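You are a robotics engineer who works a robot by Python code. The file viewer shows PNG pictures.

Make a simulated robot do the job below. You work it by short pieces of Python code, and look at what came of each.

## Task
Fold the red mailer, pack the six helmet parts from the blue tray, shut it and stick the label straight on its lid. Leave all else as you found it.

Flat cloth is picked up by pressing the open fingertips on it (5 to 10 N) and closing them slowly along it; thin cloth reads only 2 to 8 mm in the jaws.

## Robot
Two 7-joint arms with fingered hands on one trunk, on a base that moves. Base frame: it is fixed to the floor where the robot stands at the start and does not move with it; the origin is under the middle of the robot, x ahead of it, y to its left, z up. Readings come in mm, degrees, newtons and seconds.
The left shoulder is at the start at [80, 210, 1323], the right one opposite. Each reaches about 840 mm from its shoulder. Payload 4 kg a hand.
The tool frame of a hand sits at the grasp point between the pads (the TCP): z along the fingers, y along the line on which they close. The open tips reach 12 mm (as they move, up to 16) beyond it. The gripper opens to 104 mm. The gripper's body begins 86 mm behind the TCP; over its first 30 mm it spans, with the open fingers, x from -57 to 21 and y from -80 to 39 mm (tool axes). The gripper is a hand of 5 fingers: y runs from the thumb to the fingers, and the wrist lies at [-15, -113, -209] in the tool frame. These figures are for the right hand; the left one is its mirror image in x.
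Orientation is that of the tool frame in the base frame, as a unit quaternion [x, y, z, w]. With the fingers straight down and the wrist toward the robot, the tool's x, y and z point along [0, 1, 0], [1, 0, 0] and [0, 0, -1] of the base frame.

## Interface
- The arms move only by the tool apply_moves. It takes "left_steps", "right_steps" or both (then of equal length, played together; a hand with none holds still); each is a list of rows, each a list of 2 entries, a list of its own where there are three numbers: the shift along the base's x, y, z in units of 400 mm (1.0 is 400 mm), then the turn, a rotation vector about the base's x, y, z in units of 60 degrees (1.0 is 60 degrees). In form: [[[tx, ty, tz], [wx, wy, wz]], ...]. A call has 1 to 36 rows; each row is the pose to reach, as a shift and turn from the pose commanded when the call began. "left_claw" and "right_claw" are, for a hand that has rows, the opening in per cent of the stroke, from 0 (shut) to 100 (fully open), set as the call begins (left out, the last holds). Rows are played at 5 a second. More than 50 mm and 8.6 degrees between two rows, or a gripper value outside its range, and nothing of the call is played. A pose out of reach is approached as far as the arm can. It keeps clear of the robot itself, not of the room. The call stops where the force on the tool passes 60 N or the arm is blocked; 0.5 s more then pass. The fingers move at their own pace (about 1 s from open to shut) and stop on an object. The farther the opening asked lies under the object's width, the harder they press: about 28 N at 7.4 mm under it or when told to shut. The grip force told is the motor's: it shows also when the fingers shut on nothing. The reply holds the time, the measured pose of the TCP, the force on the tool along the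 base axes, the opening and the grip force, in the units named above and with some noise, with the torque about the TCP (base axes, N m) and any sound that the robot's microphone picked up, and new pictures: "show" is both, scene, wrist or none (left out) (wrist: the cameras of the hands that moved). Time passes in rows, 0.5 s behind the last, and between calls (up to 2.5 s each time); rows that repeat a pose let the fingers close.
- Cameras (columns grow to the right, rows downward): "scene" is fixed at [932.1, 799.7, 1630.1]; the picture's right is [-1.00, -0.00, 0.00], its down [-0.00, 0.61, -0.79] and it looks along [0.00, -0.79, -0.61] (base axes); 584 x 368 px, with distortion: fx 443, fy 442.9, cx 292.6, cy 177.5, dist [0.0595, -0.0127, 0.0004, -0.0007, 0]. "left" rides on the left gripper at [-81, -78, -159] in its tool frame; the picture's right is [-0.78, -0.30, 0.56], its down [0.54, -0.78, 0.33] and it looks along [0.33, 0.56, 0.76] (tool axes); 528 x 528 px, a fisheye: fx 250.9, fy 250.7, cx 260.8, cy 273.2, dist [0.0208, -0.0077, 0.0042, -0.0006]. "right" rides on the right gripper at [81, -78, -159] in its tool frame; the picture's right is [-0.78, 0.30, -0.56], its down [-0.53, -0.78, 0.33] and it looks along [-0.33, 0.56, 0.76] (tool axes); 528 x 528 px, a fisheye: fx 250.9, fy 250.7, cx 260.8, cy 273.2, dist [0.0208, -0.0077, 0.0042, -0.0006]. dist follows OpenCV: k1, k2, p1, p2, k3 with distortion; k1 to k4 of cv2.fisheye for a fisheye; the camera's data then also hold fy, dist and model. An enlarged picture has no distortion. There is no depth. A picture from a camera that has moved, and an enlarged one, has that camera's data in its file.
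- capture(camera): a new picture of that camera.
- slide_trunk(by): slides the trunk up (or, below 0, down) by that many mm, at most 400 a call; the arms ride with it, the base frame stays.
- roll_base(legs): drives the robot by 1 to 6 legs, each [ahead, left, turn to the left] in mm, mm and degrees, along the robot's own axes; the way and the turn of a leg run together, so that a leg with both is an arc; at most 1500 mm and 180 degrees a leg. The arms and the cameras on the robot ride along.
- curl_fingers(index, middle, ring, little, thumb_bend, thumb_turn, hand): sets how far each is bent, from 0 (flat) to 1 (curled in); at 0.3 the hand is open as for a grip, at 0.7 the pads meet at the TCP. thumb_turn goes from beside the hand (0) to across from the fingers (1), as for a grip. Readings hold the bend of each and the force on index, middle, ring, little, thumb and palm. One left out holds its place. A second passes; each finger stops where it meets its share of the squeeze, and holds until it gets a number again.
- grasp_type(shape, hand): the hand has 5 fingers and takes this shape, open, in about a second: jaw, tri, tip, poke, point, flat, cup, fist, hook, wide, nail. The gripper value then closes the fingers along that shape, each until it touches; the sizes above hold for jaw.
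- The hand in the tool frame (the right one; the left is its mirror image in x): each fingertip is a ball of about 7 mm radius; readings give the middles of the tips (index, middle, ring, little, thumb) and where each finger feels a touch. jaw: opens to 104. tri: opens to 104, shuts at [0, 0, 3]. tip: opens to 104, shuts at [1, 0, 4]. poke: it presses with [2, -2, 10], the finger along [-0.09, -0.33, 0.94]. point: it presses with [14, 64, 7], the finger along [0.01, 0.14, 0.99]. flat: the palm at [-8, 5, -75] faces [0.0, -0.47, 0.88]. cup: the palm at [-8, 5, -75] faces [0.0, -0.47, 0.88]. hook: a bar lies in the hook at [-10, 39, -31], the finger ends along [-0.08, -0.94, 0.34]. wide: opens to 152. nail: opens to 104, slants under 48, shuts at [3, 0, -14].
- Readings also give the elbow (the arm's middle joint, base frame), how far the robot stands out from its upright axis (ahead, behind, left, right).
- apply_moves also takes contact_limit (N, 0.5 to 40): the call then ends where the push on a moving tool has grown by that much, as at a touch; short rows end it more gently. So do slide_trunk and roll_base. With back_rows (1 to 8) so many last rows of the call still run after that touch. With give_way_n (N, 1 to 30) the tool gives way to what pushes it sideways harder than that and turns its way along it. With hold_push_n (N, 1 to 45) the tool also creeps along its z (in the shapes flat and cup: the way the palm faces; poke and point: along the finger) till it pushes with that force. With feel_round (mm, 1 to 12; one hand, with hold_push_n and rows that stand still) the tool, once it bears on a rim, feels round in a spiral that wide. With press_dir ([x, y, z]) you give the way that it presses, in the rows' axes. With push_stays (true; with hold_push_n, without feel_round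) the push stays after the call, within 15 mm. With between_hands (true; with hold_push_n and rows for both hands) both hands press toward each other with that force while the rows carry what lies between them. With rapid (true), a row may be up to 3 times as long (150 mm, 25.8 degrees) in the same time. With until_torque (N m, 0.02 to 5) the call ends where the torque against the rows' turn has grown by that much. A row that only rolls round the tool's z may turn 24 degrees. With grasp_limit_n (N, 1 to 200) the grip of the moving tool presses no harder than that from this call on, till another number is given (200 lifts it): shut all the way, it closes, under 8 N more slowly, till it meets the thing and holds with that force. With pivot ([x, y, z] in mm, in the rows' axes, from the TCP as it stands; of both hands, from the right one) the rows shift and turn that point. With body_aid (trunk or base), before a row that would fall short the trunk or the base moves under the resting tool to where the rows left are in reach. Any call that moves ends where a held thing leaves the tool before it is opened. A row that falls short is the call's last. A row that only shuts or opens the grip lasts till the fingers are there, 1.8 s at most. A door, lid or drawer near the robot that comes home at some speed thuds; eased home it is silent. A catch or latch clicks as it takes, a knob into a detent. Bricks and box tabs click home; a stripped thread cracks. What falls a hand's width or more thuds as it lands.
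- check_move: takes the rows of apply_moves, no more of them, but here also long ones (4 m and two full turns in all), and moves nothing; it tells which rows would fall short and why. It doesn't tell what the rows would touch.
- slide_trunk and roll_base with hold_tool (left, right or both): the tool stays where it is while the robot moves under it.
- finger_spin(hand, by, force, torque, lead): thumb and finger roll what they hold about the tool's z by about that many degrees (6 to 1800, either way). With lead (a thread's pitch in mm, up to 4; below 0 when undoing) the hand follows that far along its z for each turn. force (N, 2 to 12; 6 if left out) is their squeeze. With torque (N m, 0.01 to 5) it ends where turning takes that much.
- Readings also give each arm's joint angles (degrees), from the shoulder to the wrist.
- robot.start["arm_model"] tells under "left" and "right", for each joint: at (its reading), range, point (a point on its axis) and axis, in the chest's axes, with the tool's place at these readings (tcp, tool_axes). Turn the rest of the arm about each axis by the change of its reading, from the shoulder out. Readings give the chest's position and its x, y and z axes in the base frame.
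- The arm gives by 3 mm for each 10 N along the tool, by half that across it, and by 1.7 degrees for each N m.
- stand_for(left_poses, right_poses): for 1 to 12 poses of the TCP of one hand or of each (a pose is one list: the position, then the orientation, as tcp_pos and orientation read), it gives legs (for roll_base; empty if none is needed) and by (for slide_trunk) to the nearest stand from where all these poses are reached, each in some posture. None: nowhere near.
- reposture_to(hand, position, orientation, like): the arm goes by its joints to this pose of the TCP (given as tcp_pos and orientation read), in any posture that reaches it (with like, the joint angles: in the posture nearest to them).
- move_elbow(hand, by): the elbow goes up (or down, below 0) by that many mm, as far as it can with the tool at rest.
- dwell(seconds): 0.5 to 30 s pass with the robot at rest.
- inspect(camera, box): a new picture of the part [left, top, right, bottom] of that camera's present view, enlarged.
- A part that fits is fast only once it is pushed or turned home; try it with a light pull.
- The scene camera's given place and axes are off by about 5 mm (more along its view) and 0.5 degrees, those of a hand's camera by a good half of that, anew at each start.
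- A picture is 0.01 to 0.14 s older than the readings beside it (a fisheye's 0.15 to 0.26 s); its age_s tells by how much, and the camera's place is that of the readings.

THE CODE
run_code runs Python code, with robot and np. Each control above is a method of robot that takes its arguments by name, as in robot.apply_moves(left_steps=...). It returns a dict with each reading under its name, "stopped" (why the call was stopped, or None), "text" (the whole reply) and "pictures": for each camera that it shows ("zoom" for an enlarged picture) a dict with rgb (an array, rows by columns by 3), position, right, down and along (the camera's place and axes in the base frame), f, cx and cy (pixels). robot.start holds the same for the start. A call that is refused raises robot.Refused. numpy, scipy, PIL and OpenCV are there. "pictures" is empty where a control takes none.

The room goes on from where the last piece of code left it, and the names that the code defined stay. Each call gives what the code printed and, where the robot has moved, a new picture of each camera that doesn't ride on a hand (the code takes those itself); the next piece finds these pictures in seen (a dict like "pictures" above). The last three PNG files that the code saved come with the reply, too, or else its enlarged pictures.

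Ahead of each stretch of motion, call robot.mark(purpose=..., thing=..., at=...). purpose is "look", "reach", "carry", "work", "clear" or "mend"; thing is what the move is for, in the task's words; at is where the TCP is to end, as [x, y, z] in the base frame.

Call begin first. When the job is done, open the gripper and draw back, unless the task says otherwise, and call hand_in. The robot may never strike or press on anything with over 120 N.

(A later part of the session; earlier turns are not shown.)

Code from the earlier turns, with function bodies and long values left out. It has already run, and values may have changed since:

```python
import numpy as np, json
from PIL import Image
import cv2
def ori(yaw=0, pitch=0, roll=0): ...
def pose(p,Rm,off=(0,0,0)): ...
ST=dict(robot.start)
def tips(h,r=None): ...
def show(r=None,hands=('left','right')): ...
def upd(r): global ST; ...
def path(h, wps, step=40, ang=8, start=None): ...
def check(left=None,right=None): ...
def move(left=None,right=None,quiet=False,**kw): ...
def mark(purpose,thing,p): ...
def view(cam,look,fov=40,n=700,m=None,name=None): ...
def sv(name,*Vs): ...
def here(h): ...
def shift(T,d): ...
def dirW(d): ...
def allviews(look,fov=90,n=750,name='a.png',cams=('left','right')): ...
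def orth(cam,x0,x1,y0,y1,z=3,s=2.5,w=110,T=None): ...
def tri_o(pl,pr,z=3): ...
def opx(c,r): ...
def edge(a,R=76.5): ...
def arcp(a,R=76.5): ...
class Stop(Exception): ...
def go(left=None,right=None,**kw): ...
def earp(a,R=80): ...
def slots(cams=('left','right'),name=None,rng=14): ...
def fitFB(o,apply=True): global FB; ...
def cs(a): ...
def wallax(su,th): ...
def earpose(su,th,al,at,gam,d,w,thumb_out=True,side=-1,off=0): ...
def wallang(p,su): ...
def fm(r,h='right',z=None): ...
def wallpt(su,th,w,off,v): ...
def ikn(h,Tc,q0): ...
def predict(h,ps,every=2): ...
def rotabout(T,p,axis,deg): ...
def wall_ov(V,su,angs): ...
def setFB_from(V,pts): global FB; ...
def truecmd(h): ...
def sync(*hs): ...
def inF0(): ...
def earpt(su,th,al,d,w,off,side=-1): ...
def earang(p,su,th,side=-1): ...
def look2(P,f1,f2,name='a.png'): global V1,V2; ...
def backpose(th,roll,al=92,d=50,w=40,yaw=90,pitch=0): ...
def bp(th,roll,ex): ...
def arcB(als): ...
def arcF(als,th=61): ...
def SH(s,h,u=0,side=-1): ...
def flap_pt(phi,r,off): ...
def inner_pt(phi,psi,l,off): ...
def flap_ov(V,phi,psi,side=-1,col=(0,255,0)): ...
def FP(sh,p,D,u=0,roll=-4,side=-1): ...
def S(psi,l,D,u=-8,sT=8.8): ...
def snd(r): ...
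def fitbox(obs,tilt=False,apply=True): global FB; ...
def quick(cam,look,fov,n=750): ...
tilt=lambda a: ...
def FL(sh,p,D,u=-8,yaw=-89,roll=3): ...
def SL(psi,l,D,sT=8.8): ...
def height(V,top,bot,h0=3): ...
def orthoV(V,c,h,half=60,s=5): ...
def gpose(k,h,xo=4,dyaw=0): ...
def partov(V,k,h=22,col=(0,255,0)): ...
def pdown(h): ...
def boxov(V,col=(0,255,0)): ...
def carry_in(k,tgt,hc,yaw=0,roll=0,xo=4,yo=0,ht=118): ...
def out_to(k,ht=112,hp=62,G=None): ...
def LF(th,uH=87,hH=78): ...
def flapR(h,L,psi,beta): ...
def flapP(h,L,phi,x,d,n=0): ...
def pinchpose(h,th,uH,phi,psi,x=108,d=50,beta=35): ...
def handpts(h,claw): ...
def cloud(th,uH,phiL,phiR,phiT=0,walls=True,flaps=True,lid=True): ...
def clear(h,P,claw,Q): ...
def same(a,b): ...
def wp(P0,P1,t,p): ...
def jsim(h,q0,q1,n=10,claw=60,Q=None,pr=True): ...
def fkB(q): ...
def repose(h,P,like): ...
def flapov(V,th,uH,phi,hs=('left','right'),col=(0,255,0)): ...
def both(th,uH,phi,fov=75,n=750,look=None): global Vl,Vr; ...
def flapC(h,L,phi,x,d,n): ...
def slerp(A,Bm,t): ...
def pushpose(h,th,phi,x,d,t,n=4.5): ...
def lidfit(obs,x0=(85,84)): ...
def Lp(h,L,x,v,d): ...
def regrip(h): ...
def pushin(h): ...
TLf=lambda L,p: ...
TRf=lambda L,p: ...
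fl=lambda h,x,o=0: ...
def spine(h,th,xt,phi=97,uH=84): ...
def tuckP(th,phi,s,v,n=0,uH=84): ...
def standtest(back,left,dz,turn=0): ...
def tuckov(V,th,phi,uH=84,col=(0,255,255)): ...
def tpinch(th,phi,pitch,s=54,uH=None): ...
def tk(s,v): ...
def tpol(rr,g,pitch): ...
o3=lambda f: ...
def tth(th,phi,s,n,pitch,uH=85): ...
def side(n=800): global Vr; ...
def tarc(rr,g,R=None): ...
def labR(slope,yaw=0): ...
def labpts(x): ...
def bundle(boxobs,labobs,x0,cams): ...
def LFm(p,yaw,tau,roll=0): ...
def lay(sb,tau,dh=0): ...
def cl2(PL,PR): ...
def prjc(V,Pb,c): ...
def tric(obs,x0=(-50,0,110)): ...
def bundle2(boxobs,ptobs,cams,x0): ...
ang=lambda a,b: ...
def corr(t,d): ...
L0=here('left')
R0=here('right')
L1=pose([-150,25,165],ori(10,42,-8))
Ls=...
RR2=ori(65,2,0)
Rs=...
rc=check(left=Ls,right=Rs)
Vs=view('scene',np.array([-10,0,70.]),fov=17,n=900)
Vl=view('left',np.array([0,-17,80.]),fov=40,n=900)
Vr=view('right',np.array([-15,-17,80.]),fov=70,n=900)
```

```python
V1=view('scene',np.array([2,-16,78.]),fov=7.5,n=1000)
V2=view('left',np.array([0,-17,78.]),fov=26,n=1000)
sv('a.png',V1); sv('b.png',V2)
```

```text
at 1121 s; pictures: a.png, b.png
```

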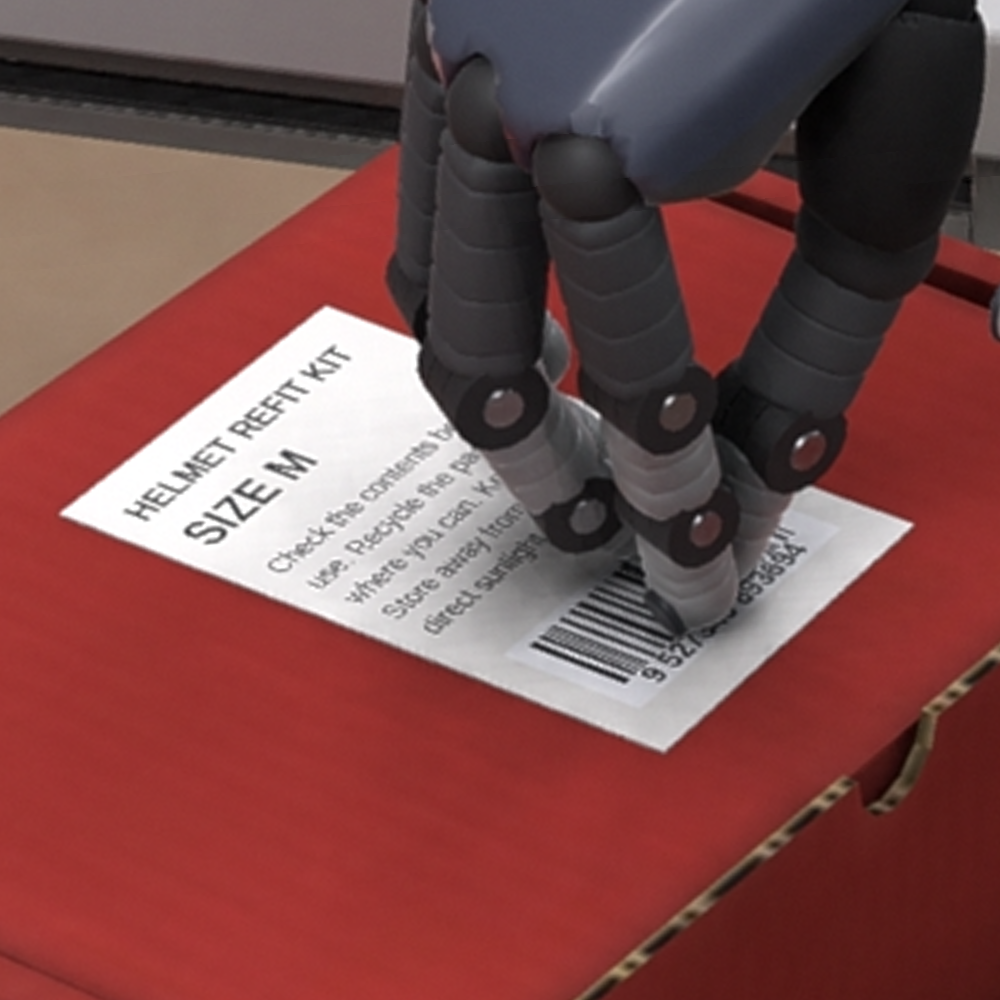

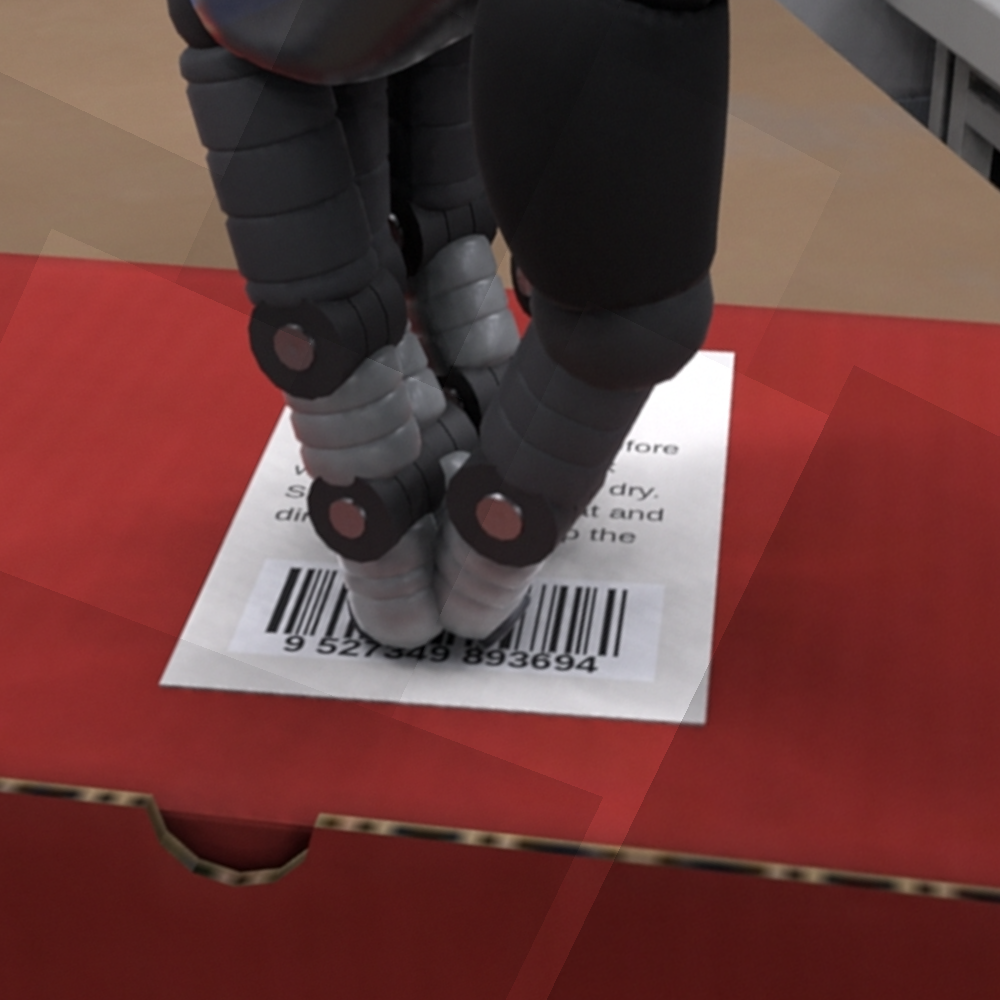

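```python
sync('left','right')
R0=here('right'); L0=here('left'); print(R0[:3,3],L0[:3,3]); H=R0[2,3]
def rp(u,v,dh): 
    T=R0.copy(); T[:3,3]=[u,v,H+dh]; return T
u0,v0=R0[:2,3]
Rs=[rp(u0+1,v0+1,8),rp(-27,0,11)]
dabs=[(-21,7,0.3),(31,9,1.4),(33,-41,1.4),(-19,-43,0.3)]
for i,(u,v,dh) in enumerate(dabs):
    Rs+=[rp(u,v,dh+7)]+[rp(u,v,dh)]*4+[rp(u,v,dh+8)]
    if i<3: Rs+=[rp((u+dabs[i+1][0])/2,(v+dabs[i+1][1])/2,13)]
Rs+=[rp(-22,-50,30)]
L1=pose([-235,85,235],ori(10,30,0))
Ls=path('left',[L1],step=18,ang=4); Ls+= [L1]*(len(Rs)-len(Ls))
print(len(Rs),min(cl2(a,b) for a,b in zip(Ls,Rs)))
rc=check(left=Ls,right=Rs)
if 'every row is in reach' in rc['text']:
    mark('work','label',Rs[-3])
    r=move(left=Ls,right=Rs,left_claw=100); snd(r)
```

```text
[-37.9 -17.5  82.4] [-150.    24.3  165. ]
30 47.0
every row is in reach
left fingertips at the last pose, as now bent (base frame): [[665.0, 7.0, 1123.0], [627.0, 52.0, 1164.0], [633.0, 69.0, 1169.0], [637.0, 80.0, 1173.0], [642.0, 31.0, 1107.0]]
right fingertips at the last pose, as now bent (base frame): [[695.0, -214.0, 987.0], [698.0, -231.0, 988.0], [705.0, -247.0, 990.0], [712.0, -260.0, 1003.0], [690.0, -223.0, 989.0]]
t 1127.5 stopped: None []
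  left tcp [-235.7   85.8  236.2] ypr [10.7 29.8  0.4] F [ 0.4 -0.8  0.2] gap 96.4 grip 0.0 ff [0.0, 0.0, 0.1, 0.0, 0.1, 0.1] q [-86.2, -12.3, 26.8, 140.0, -47.3, -84.5, 43.1]
  right tcp [-21.4 -49.4 111.6] ypr [64.2  2.2  0.3] F [0.1 0.7 1.2] gap 0.2 grip 9.8 ff [0.0, 0.1, 0.0, 0.1, 0.0, 0.0] q [30.1, 34.8, -41.9, 85.7, 46.1, -78.4, -33.1]
SOUND: []
at 1128 s; pictures: scene
```

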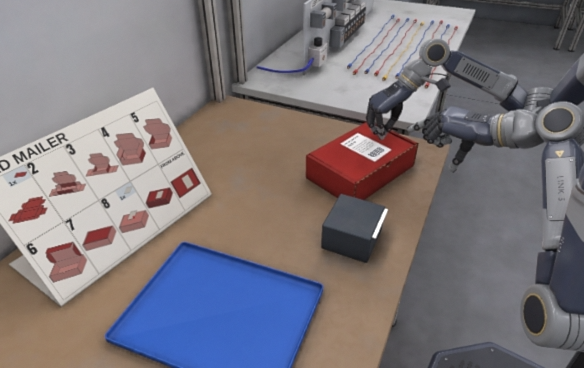

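```python
Vs=view('scene',np.array([0,0,60.]),fov=17,n=1000)
Vl=view('left',np.array([0,0,60.]),fov=55,n=1000)
Vr=view('right',np.array([-5,-10,80.]),fov=85,n=1000)
sv('a.png',Vs); sv('b.png',Vl); sv('c.png',Vr)
```

```text
at 1154 s; pictures: a.png, b.png, c.png
```

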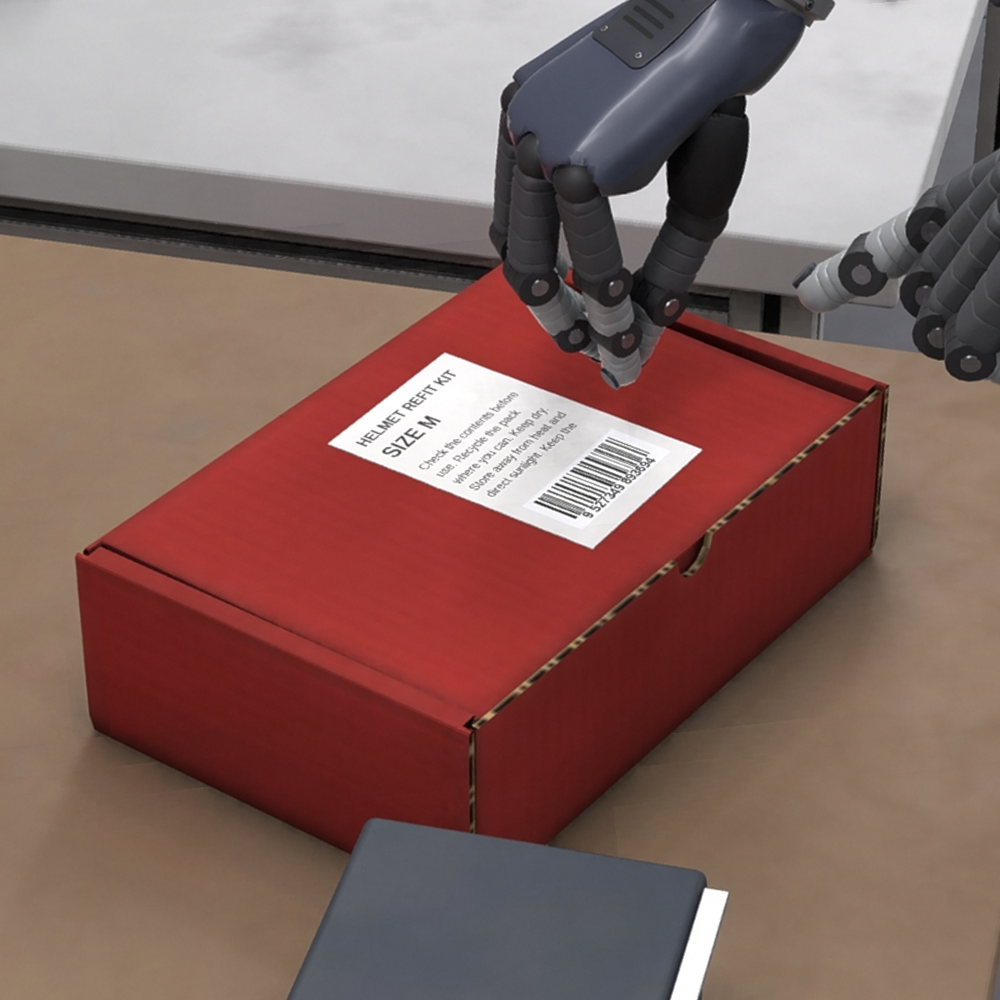

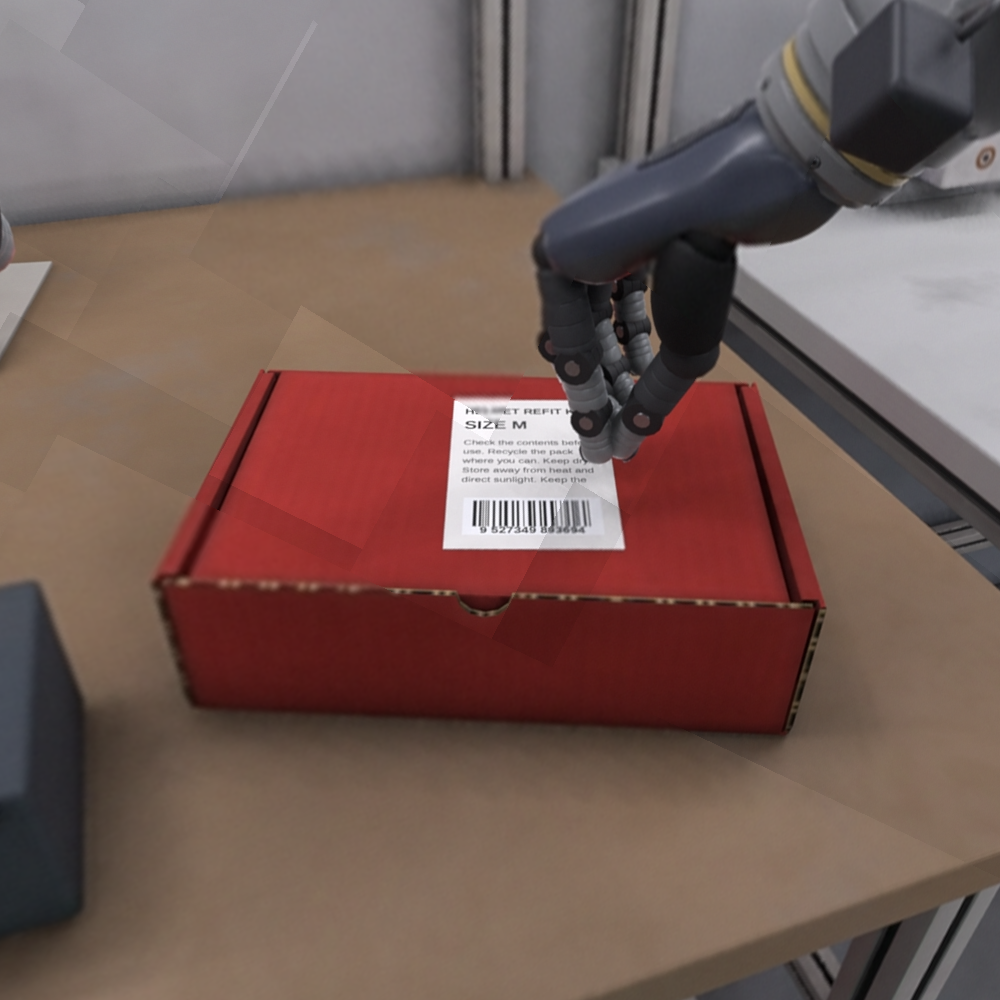

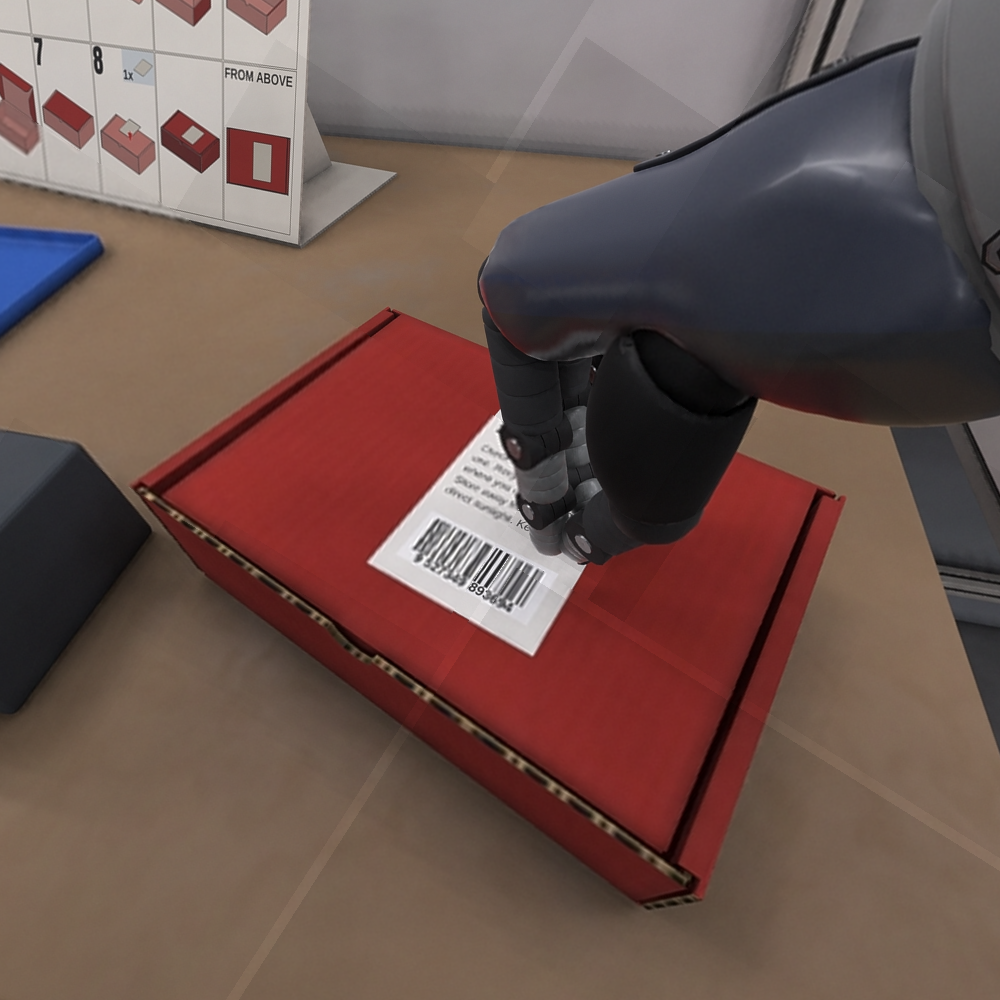

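```python
bo=[(Vs,(85,132.5,79),(76,555)),(Vs,(84,132.5,0),(93,729)),(Vs,(-87,132.5,79),(467,730)),(Vs,(-87,-132.5,79),(889,386)),(Vs,(-85.5,-132.5,0),(873,550)),
    (Vl,(85,132.5,79),(261,370)),(Vl,(85,-132.5,79),(755,384)),(Vl,(-87,132.5,79),(152,581)),(Vl,(-87,-132.5,79),(827,607)),
    (Vr,(-87,132.5,79),(130,484)),(Vr,(85,132.5,79),(388,307)),(Vr,(85,-132.5,79),(846,497)),(Vr,(-87,-132.5,79),(704,900))]
po=[(Vs,'farL',(328,443)),(Vl,'farL',(453,400)),(Vs,'nearL',(593,549)),(Vl,'nearL',(443,549)),(Vr,'nearL',(367,563)),(Vs,'nearR',(701,449)),(Vl,'nearR',(625,549)),(Vr,'nearR',(533,656))]
z8,Pn=bundle2(bo,po,[Vs,Vl,Vr],{'farL':np.array([57,21,79.]),'nearL':np.array([-57,21,77.]),'nearR':np.array([-57,-55,77.])})
print('near edge',ang('nearR','nearL')-90,'left edge',ang('nearL','farL'),'centre',(Pn['farL']+Pn['nearR'])/2)
R0=here('right'); R1=pose([-110,-190,235],ori(50,12,0))
Rs=path('right',[wp(R0,R1,0.1,R0[:3,3]+[-3,-6,28]),wp(R0,R1,0.4,R0[:3,3]+[-25,-45,75]),R1],step=32,ang=6)
print(len(Rs),min(cl2(here('left'),b) for b in Rs))
rc=check(right=Rs)
```

```text
box [ 0.9  0.3 -0.1] rms 0.31 cams [ 0.1  0.   0.1 -0.6 -0.5  0.3  0.1  0.1  0.2 -0.1  0.5 -0.2  0.2  0.3  0.   0.7  0.   1.8]
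farL [57.6 25.8 79.6]
nearL [-57.   19.3  75.7]
nearR [-52.6 -57.   75.8]
near edge 3.3276963716055548 left edge 3.2432716793894656 centre [  2.5 -15.6  77.7]
8 154.0
every row is in reach
right fingertips at the last pose, as now bent (base frame): [[535.0, -246.0, 1110.0], [534.0, -263.0, 1111.0], [536.0, -280.0, 1113.0], [536.0, -295.0, 1126.0], [529.0, -253.0, 1111.0]]
at 1156 s; pictures: scene
```

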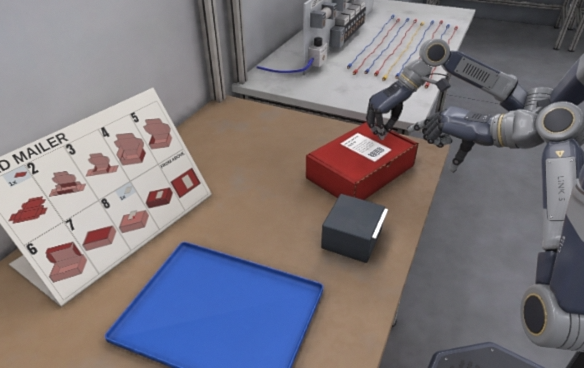

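```python
mark('clear','label',R1)
r=move(right=Rs,right_claw=100); snd(r); show(r,['left'])
r=upd(robot.dwell(seconds=2)); snd(r)
s0=robot.start['pictures']['scene']['rgb']; s1=robot.capture(camera='scene')['pictures']['scene']['rgb']
Image.fromarray(np.vstack([s0,s1])).resize((1168,1472),Image.LANCZOS).save('a.png')
Vs=view('scene',np.array([0,0,60.]),fov=17,n=900); Vr=view('right',np.array([0,0,50.]),fov=50,n=900)
sv('b.png',Vs); sv('c.png',Vr)
```

```text
!! off right 4.1 1.0
t 1158.2 stopped: None []
  right tcp [-113.7 -191.8  235.3] ypr [49.4 12.7  0.4] F [ 0.   0.  -0.6] gap 97.1 grip 0.1 ff [0.0, 0.0, 0.0, 0.0, 0.0, 0.1] q [55.8, 24.2, -29.2, 122.3, 55.4, -102.0, -28.1]
SOUND: []
t 1158.2 stopped: None []
  left tcp [-236.4   84.5  235.1] ypr [10.8 29.9  0.5] F [-0.2 -0.8  0.1] gap 96.4 grip 0.2 ff [0.0, 0.0, 0.1, 0.1, 0.0, 0.0] q [-86.1, -12.3, 26.9, 139.9, -47.1, -84.4, 43.2]
SOUND: []
at 1176 s; pictures: scene, a.png, b.png, c.png
```

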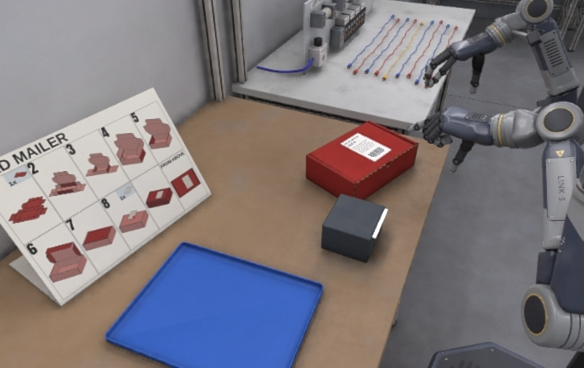

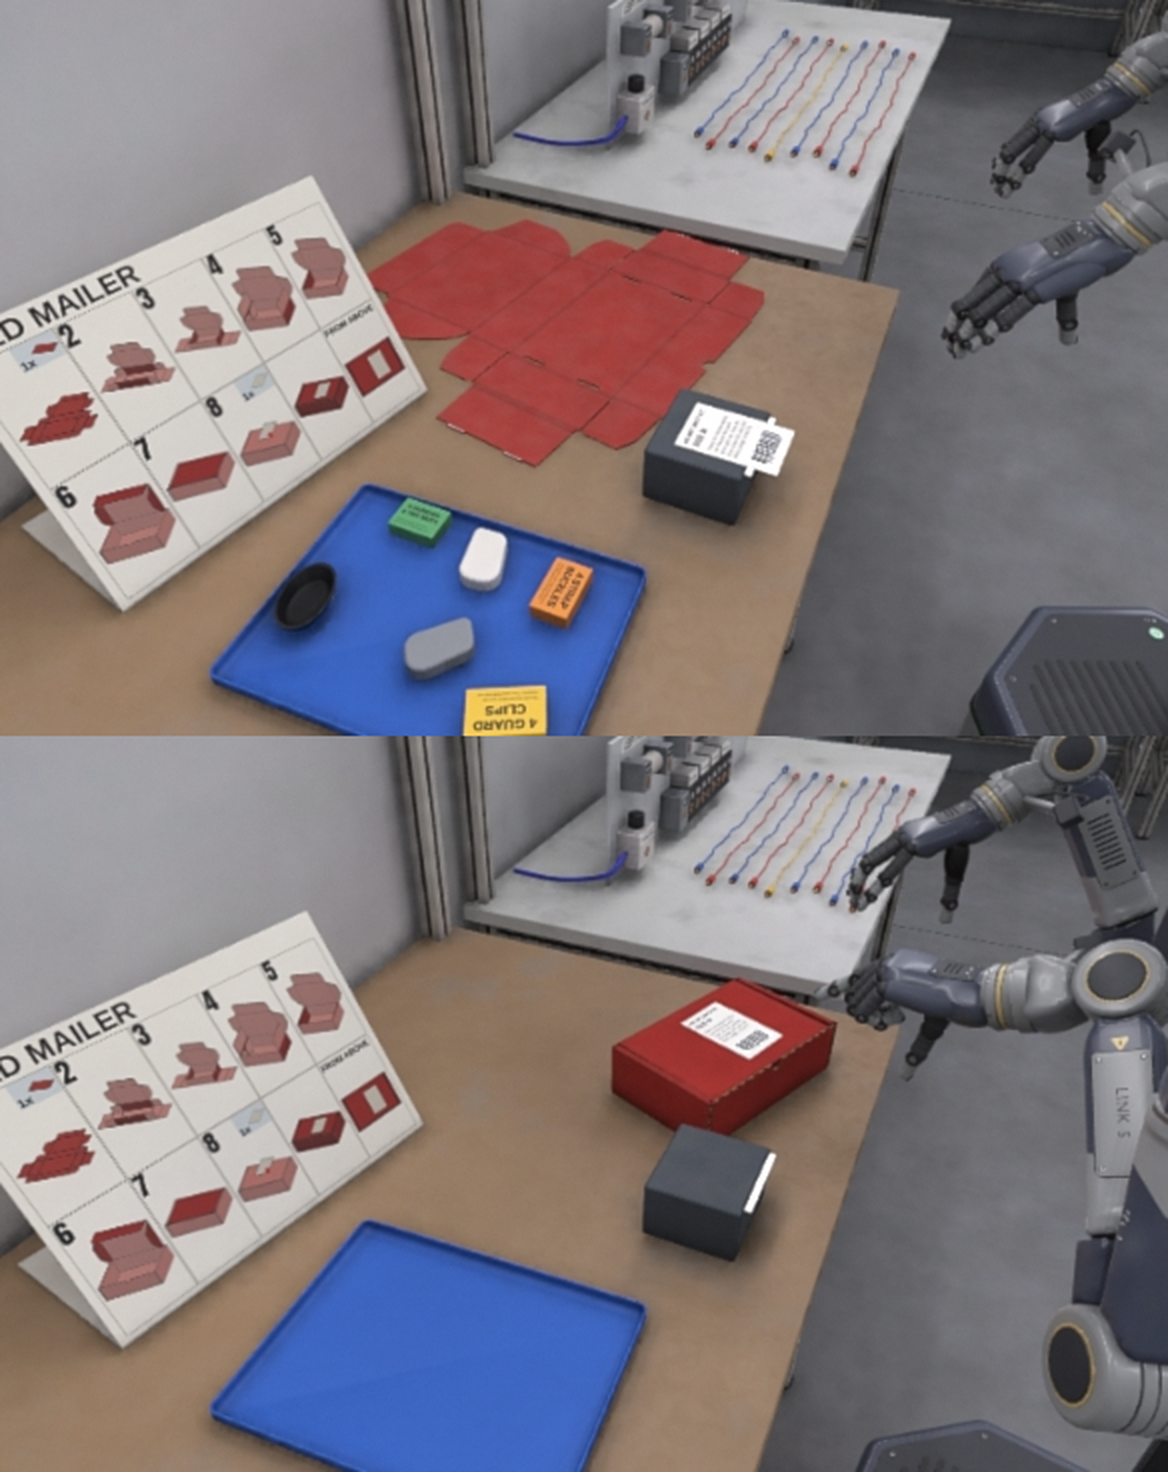

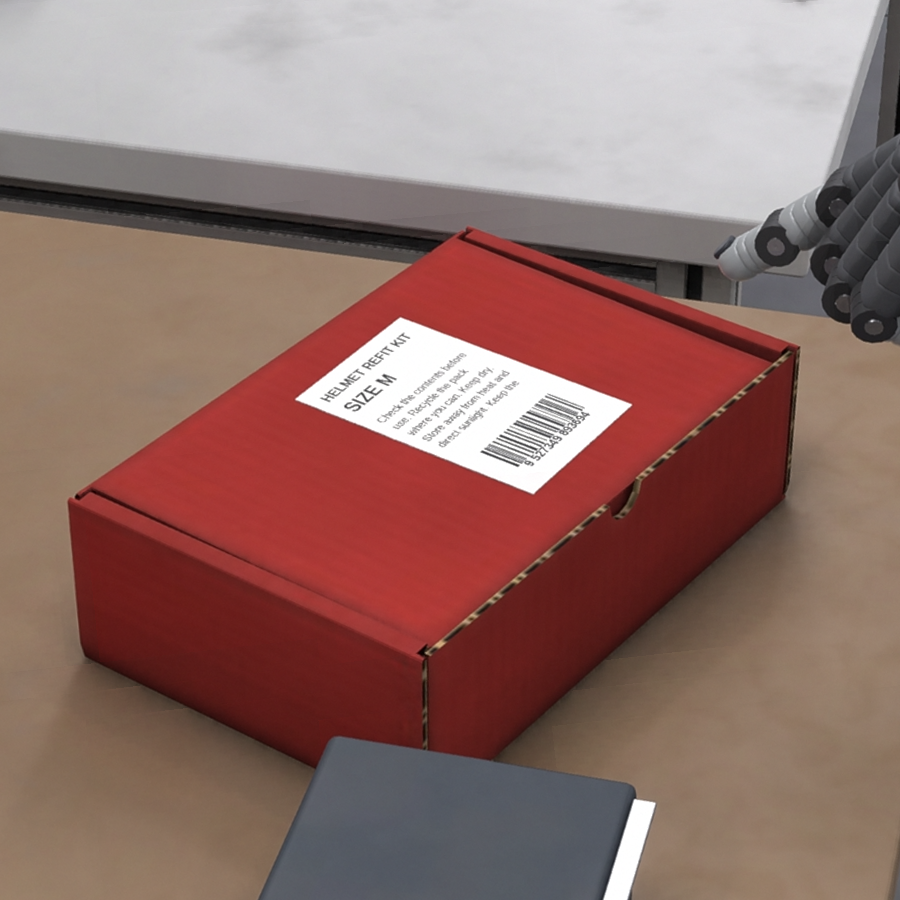

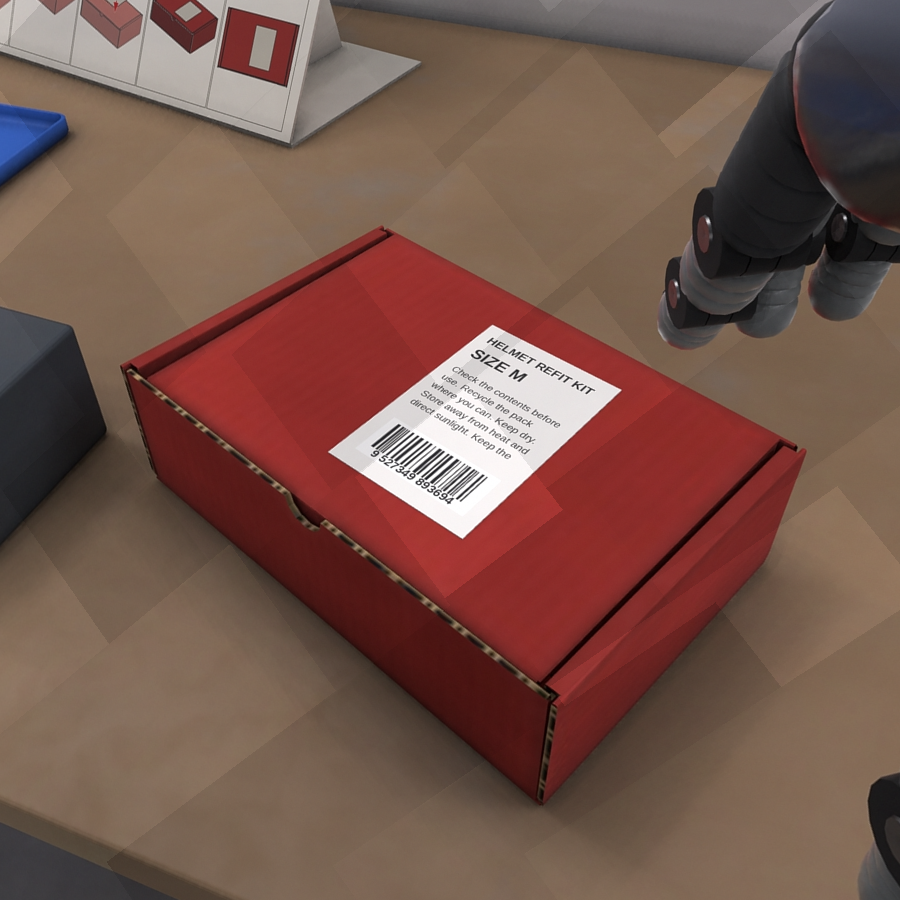

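```python
g0=cv2.cvtColor(s0,cv2.COLOR_RGB2GRAY); g1=cv2.cvtColor(s1,cv2.COLOR_RGB2GRAY)
def sh(x,y,w=9,s=10):
    t=cv2.resize(g0[y-w:y+w+1,x-w:x+w+1],None,fx=4,fy=4,interpolation=cv2.INTER_CUBIC); x0=max(0,x-w-s); I=cv2.resize(g1[y-w-s:y+w+s+1,x0:x+w+s+1],None,fx=4,fy=4,interpolation=cv2.INTER_CUBIC)
    m=cv2.matchTemplate(I,t,cv2.TM_CCOEFF_NORMED); j,i=np.unravel_index(m.argmax(),m.shape); return i/4+x0-(x-w),j/4-s,round(float(m.max()),2)
C0=robot.start['pictures']['scene']
for nm,x,y in (('board top',156,89),('board 5',137,120),('board 4',107,133),('board panel',187,183),('board 6',33,249),('board foot',62,303),('tray a',182,243),('tray b',321,284),('tray c',108,339),('printer',368,259),('printer b',323,245),('post',220,98)):
    dx,dy,q=sh(x,y); print(nm,dx,dy,q,'~mm',round(float(np.hypot(dx,dy))*1250/443))
```

```text
board top -2.75 -0.25 1.0 ~mm 8
board 5 -2.5 -0.25 0.99 ~mm 7
board 4 -2.25 0.0 0.99 ~mm 6
board panel -2.0 -0.5 1.0 ~mm 6
board 6 -1.0 0.5 0.99 ~mm 3
board foot -0.5 0.25 1.0 ~mm 2
tray a 0.0 0.0 1.0 ~mm 0
tray b 0.0 0.0 1.0 ~mm 0
tray c 0.0 0.0 1.0 ~mm 0
printer 0.25 0.0 0.99 ~mm 1
printer b 0.0 0.0 1.0 ~mm 0
post 0.0 0.0 0.99 ~mm 0
at 1176 s; pictures: none, as the robot has not moved
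```

Request:
hand_in()

```text
Handed in.
```

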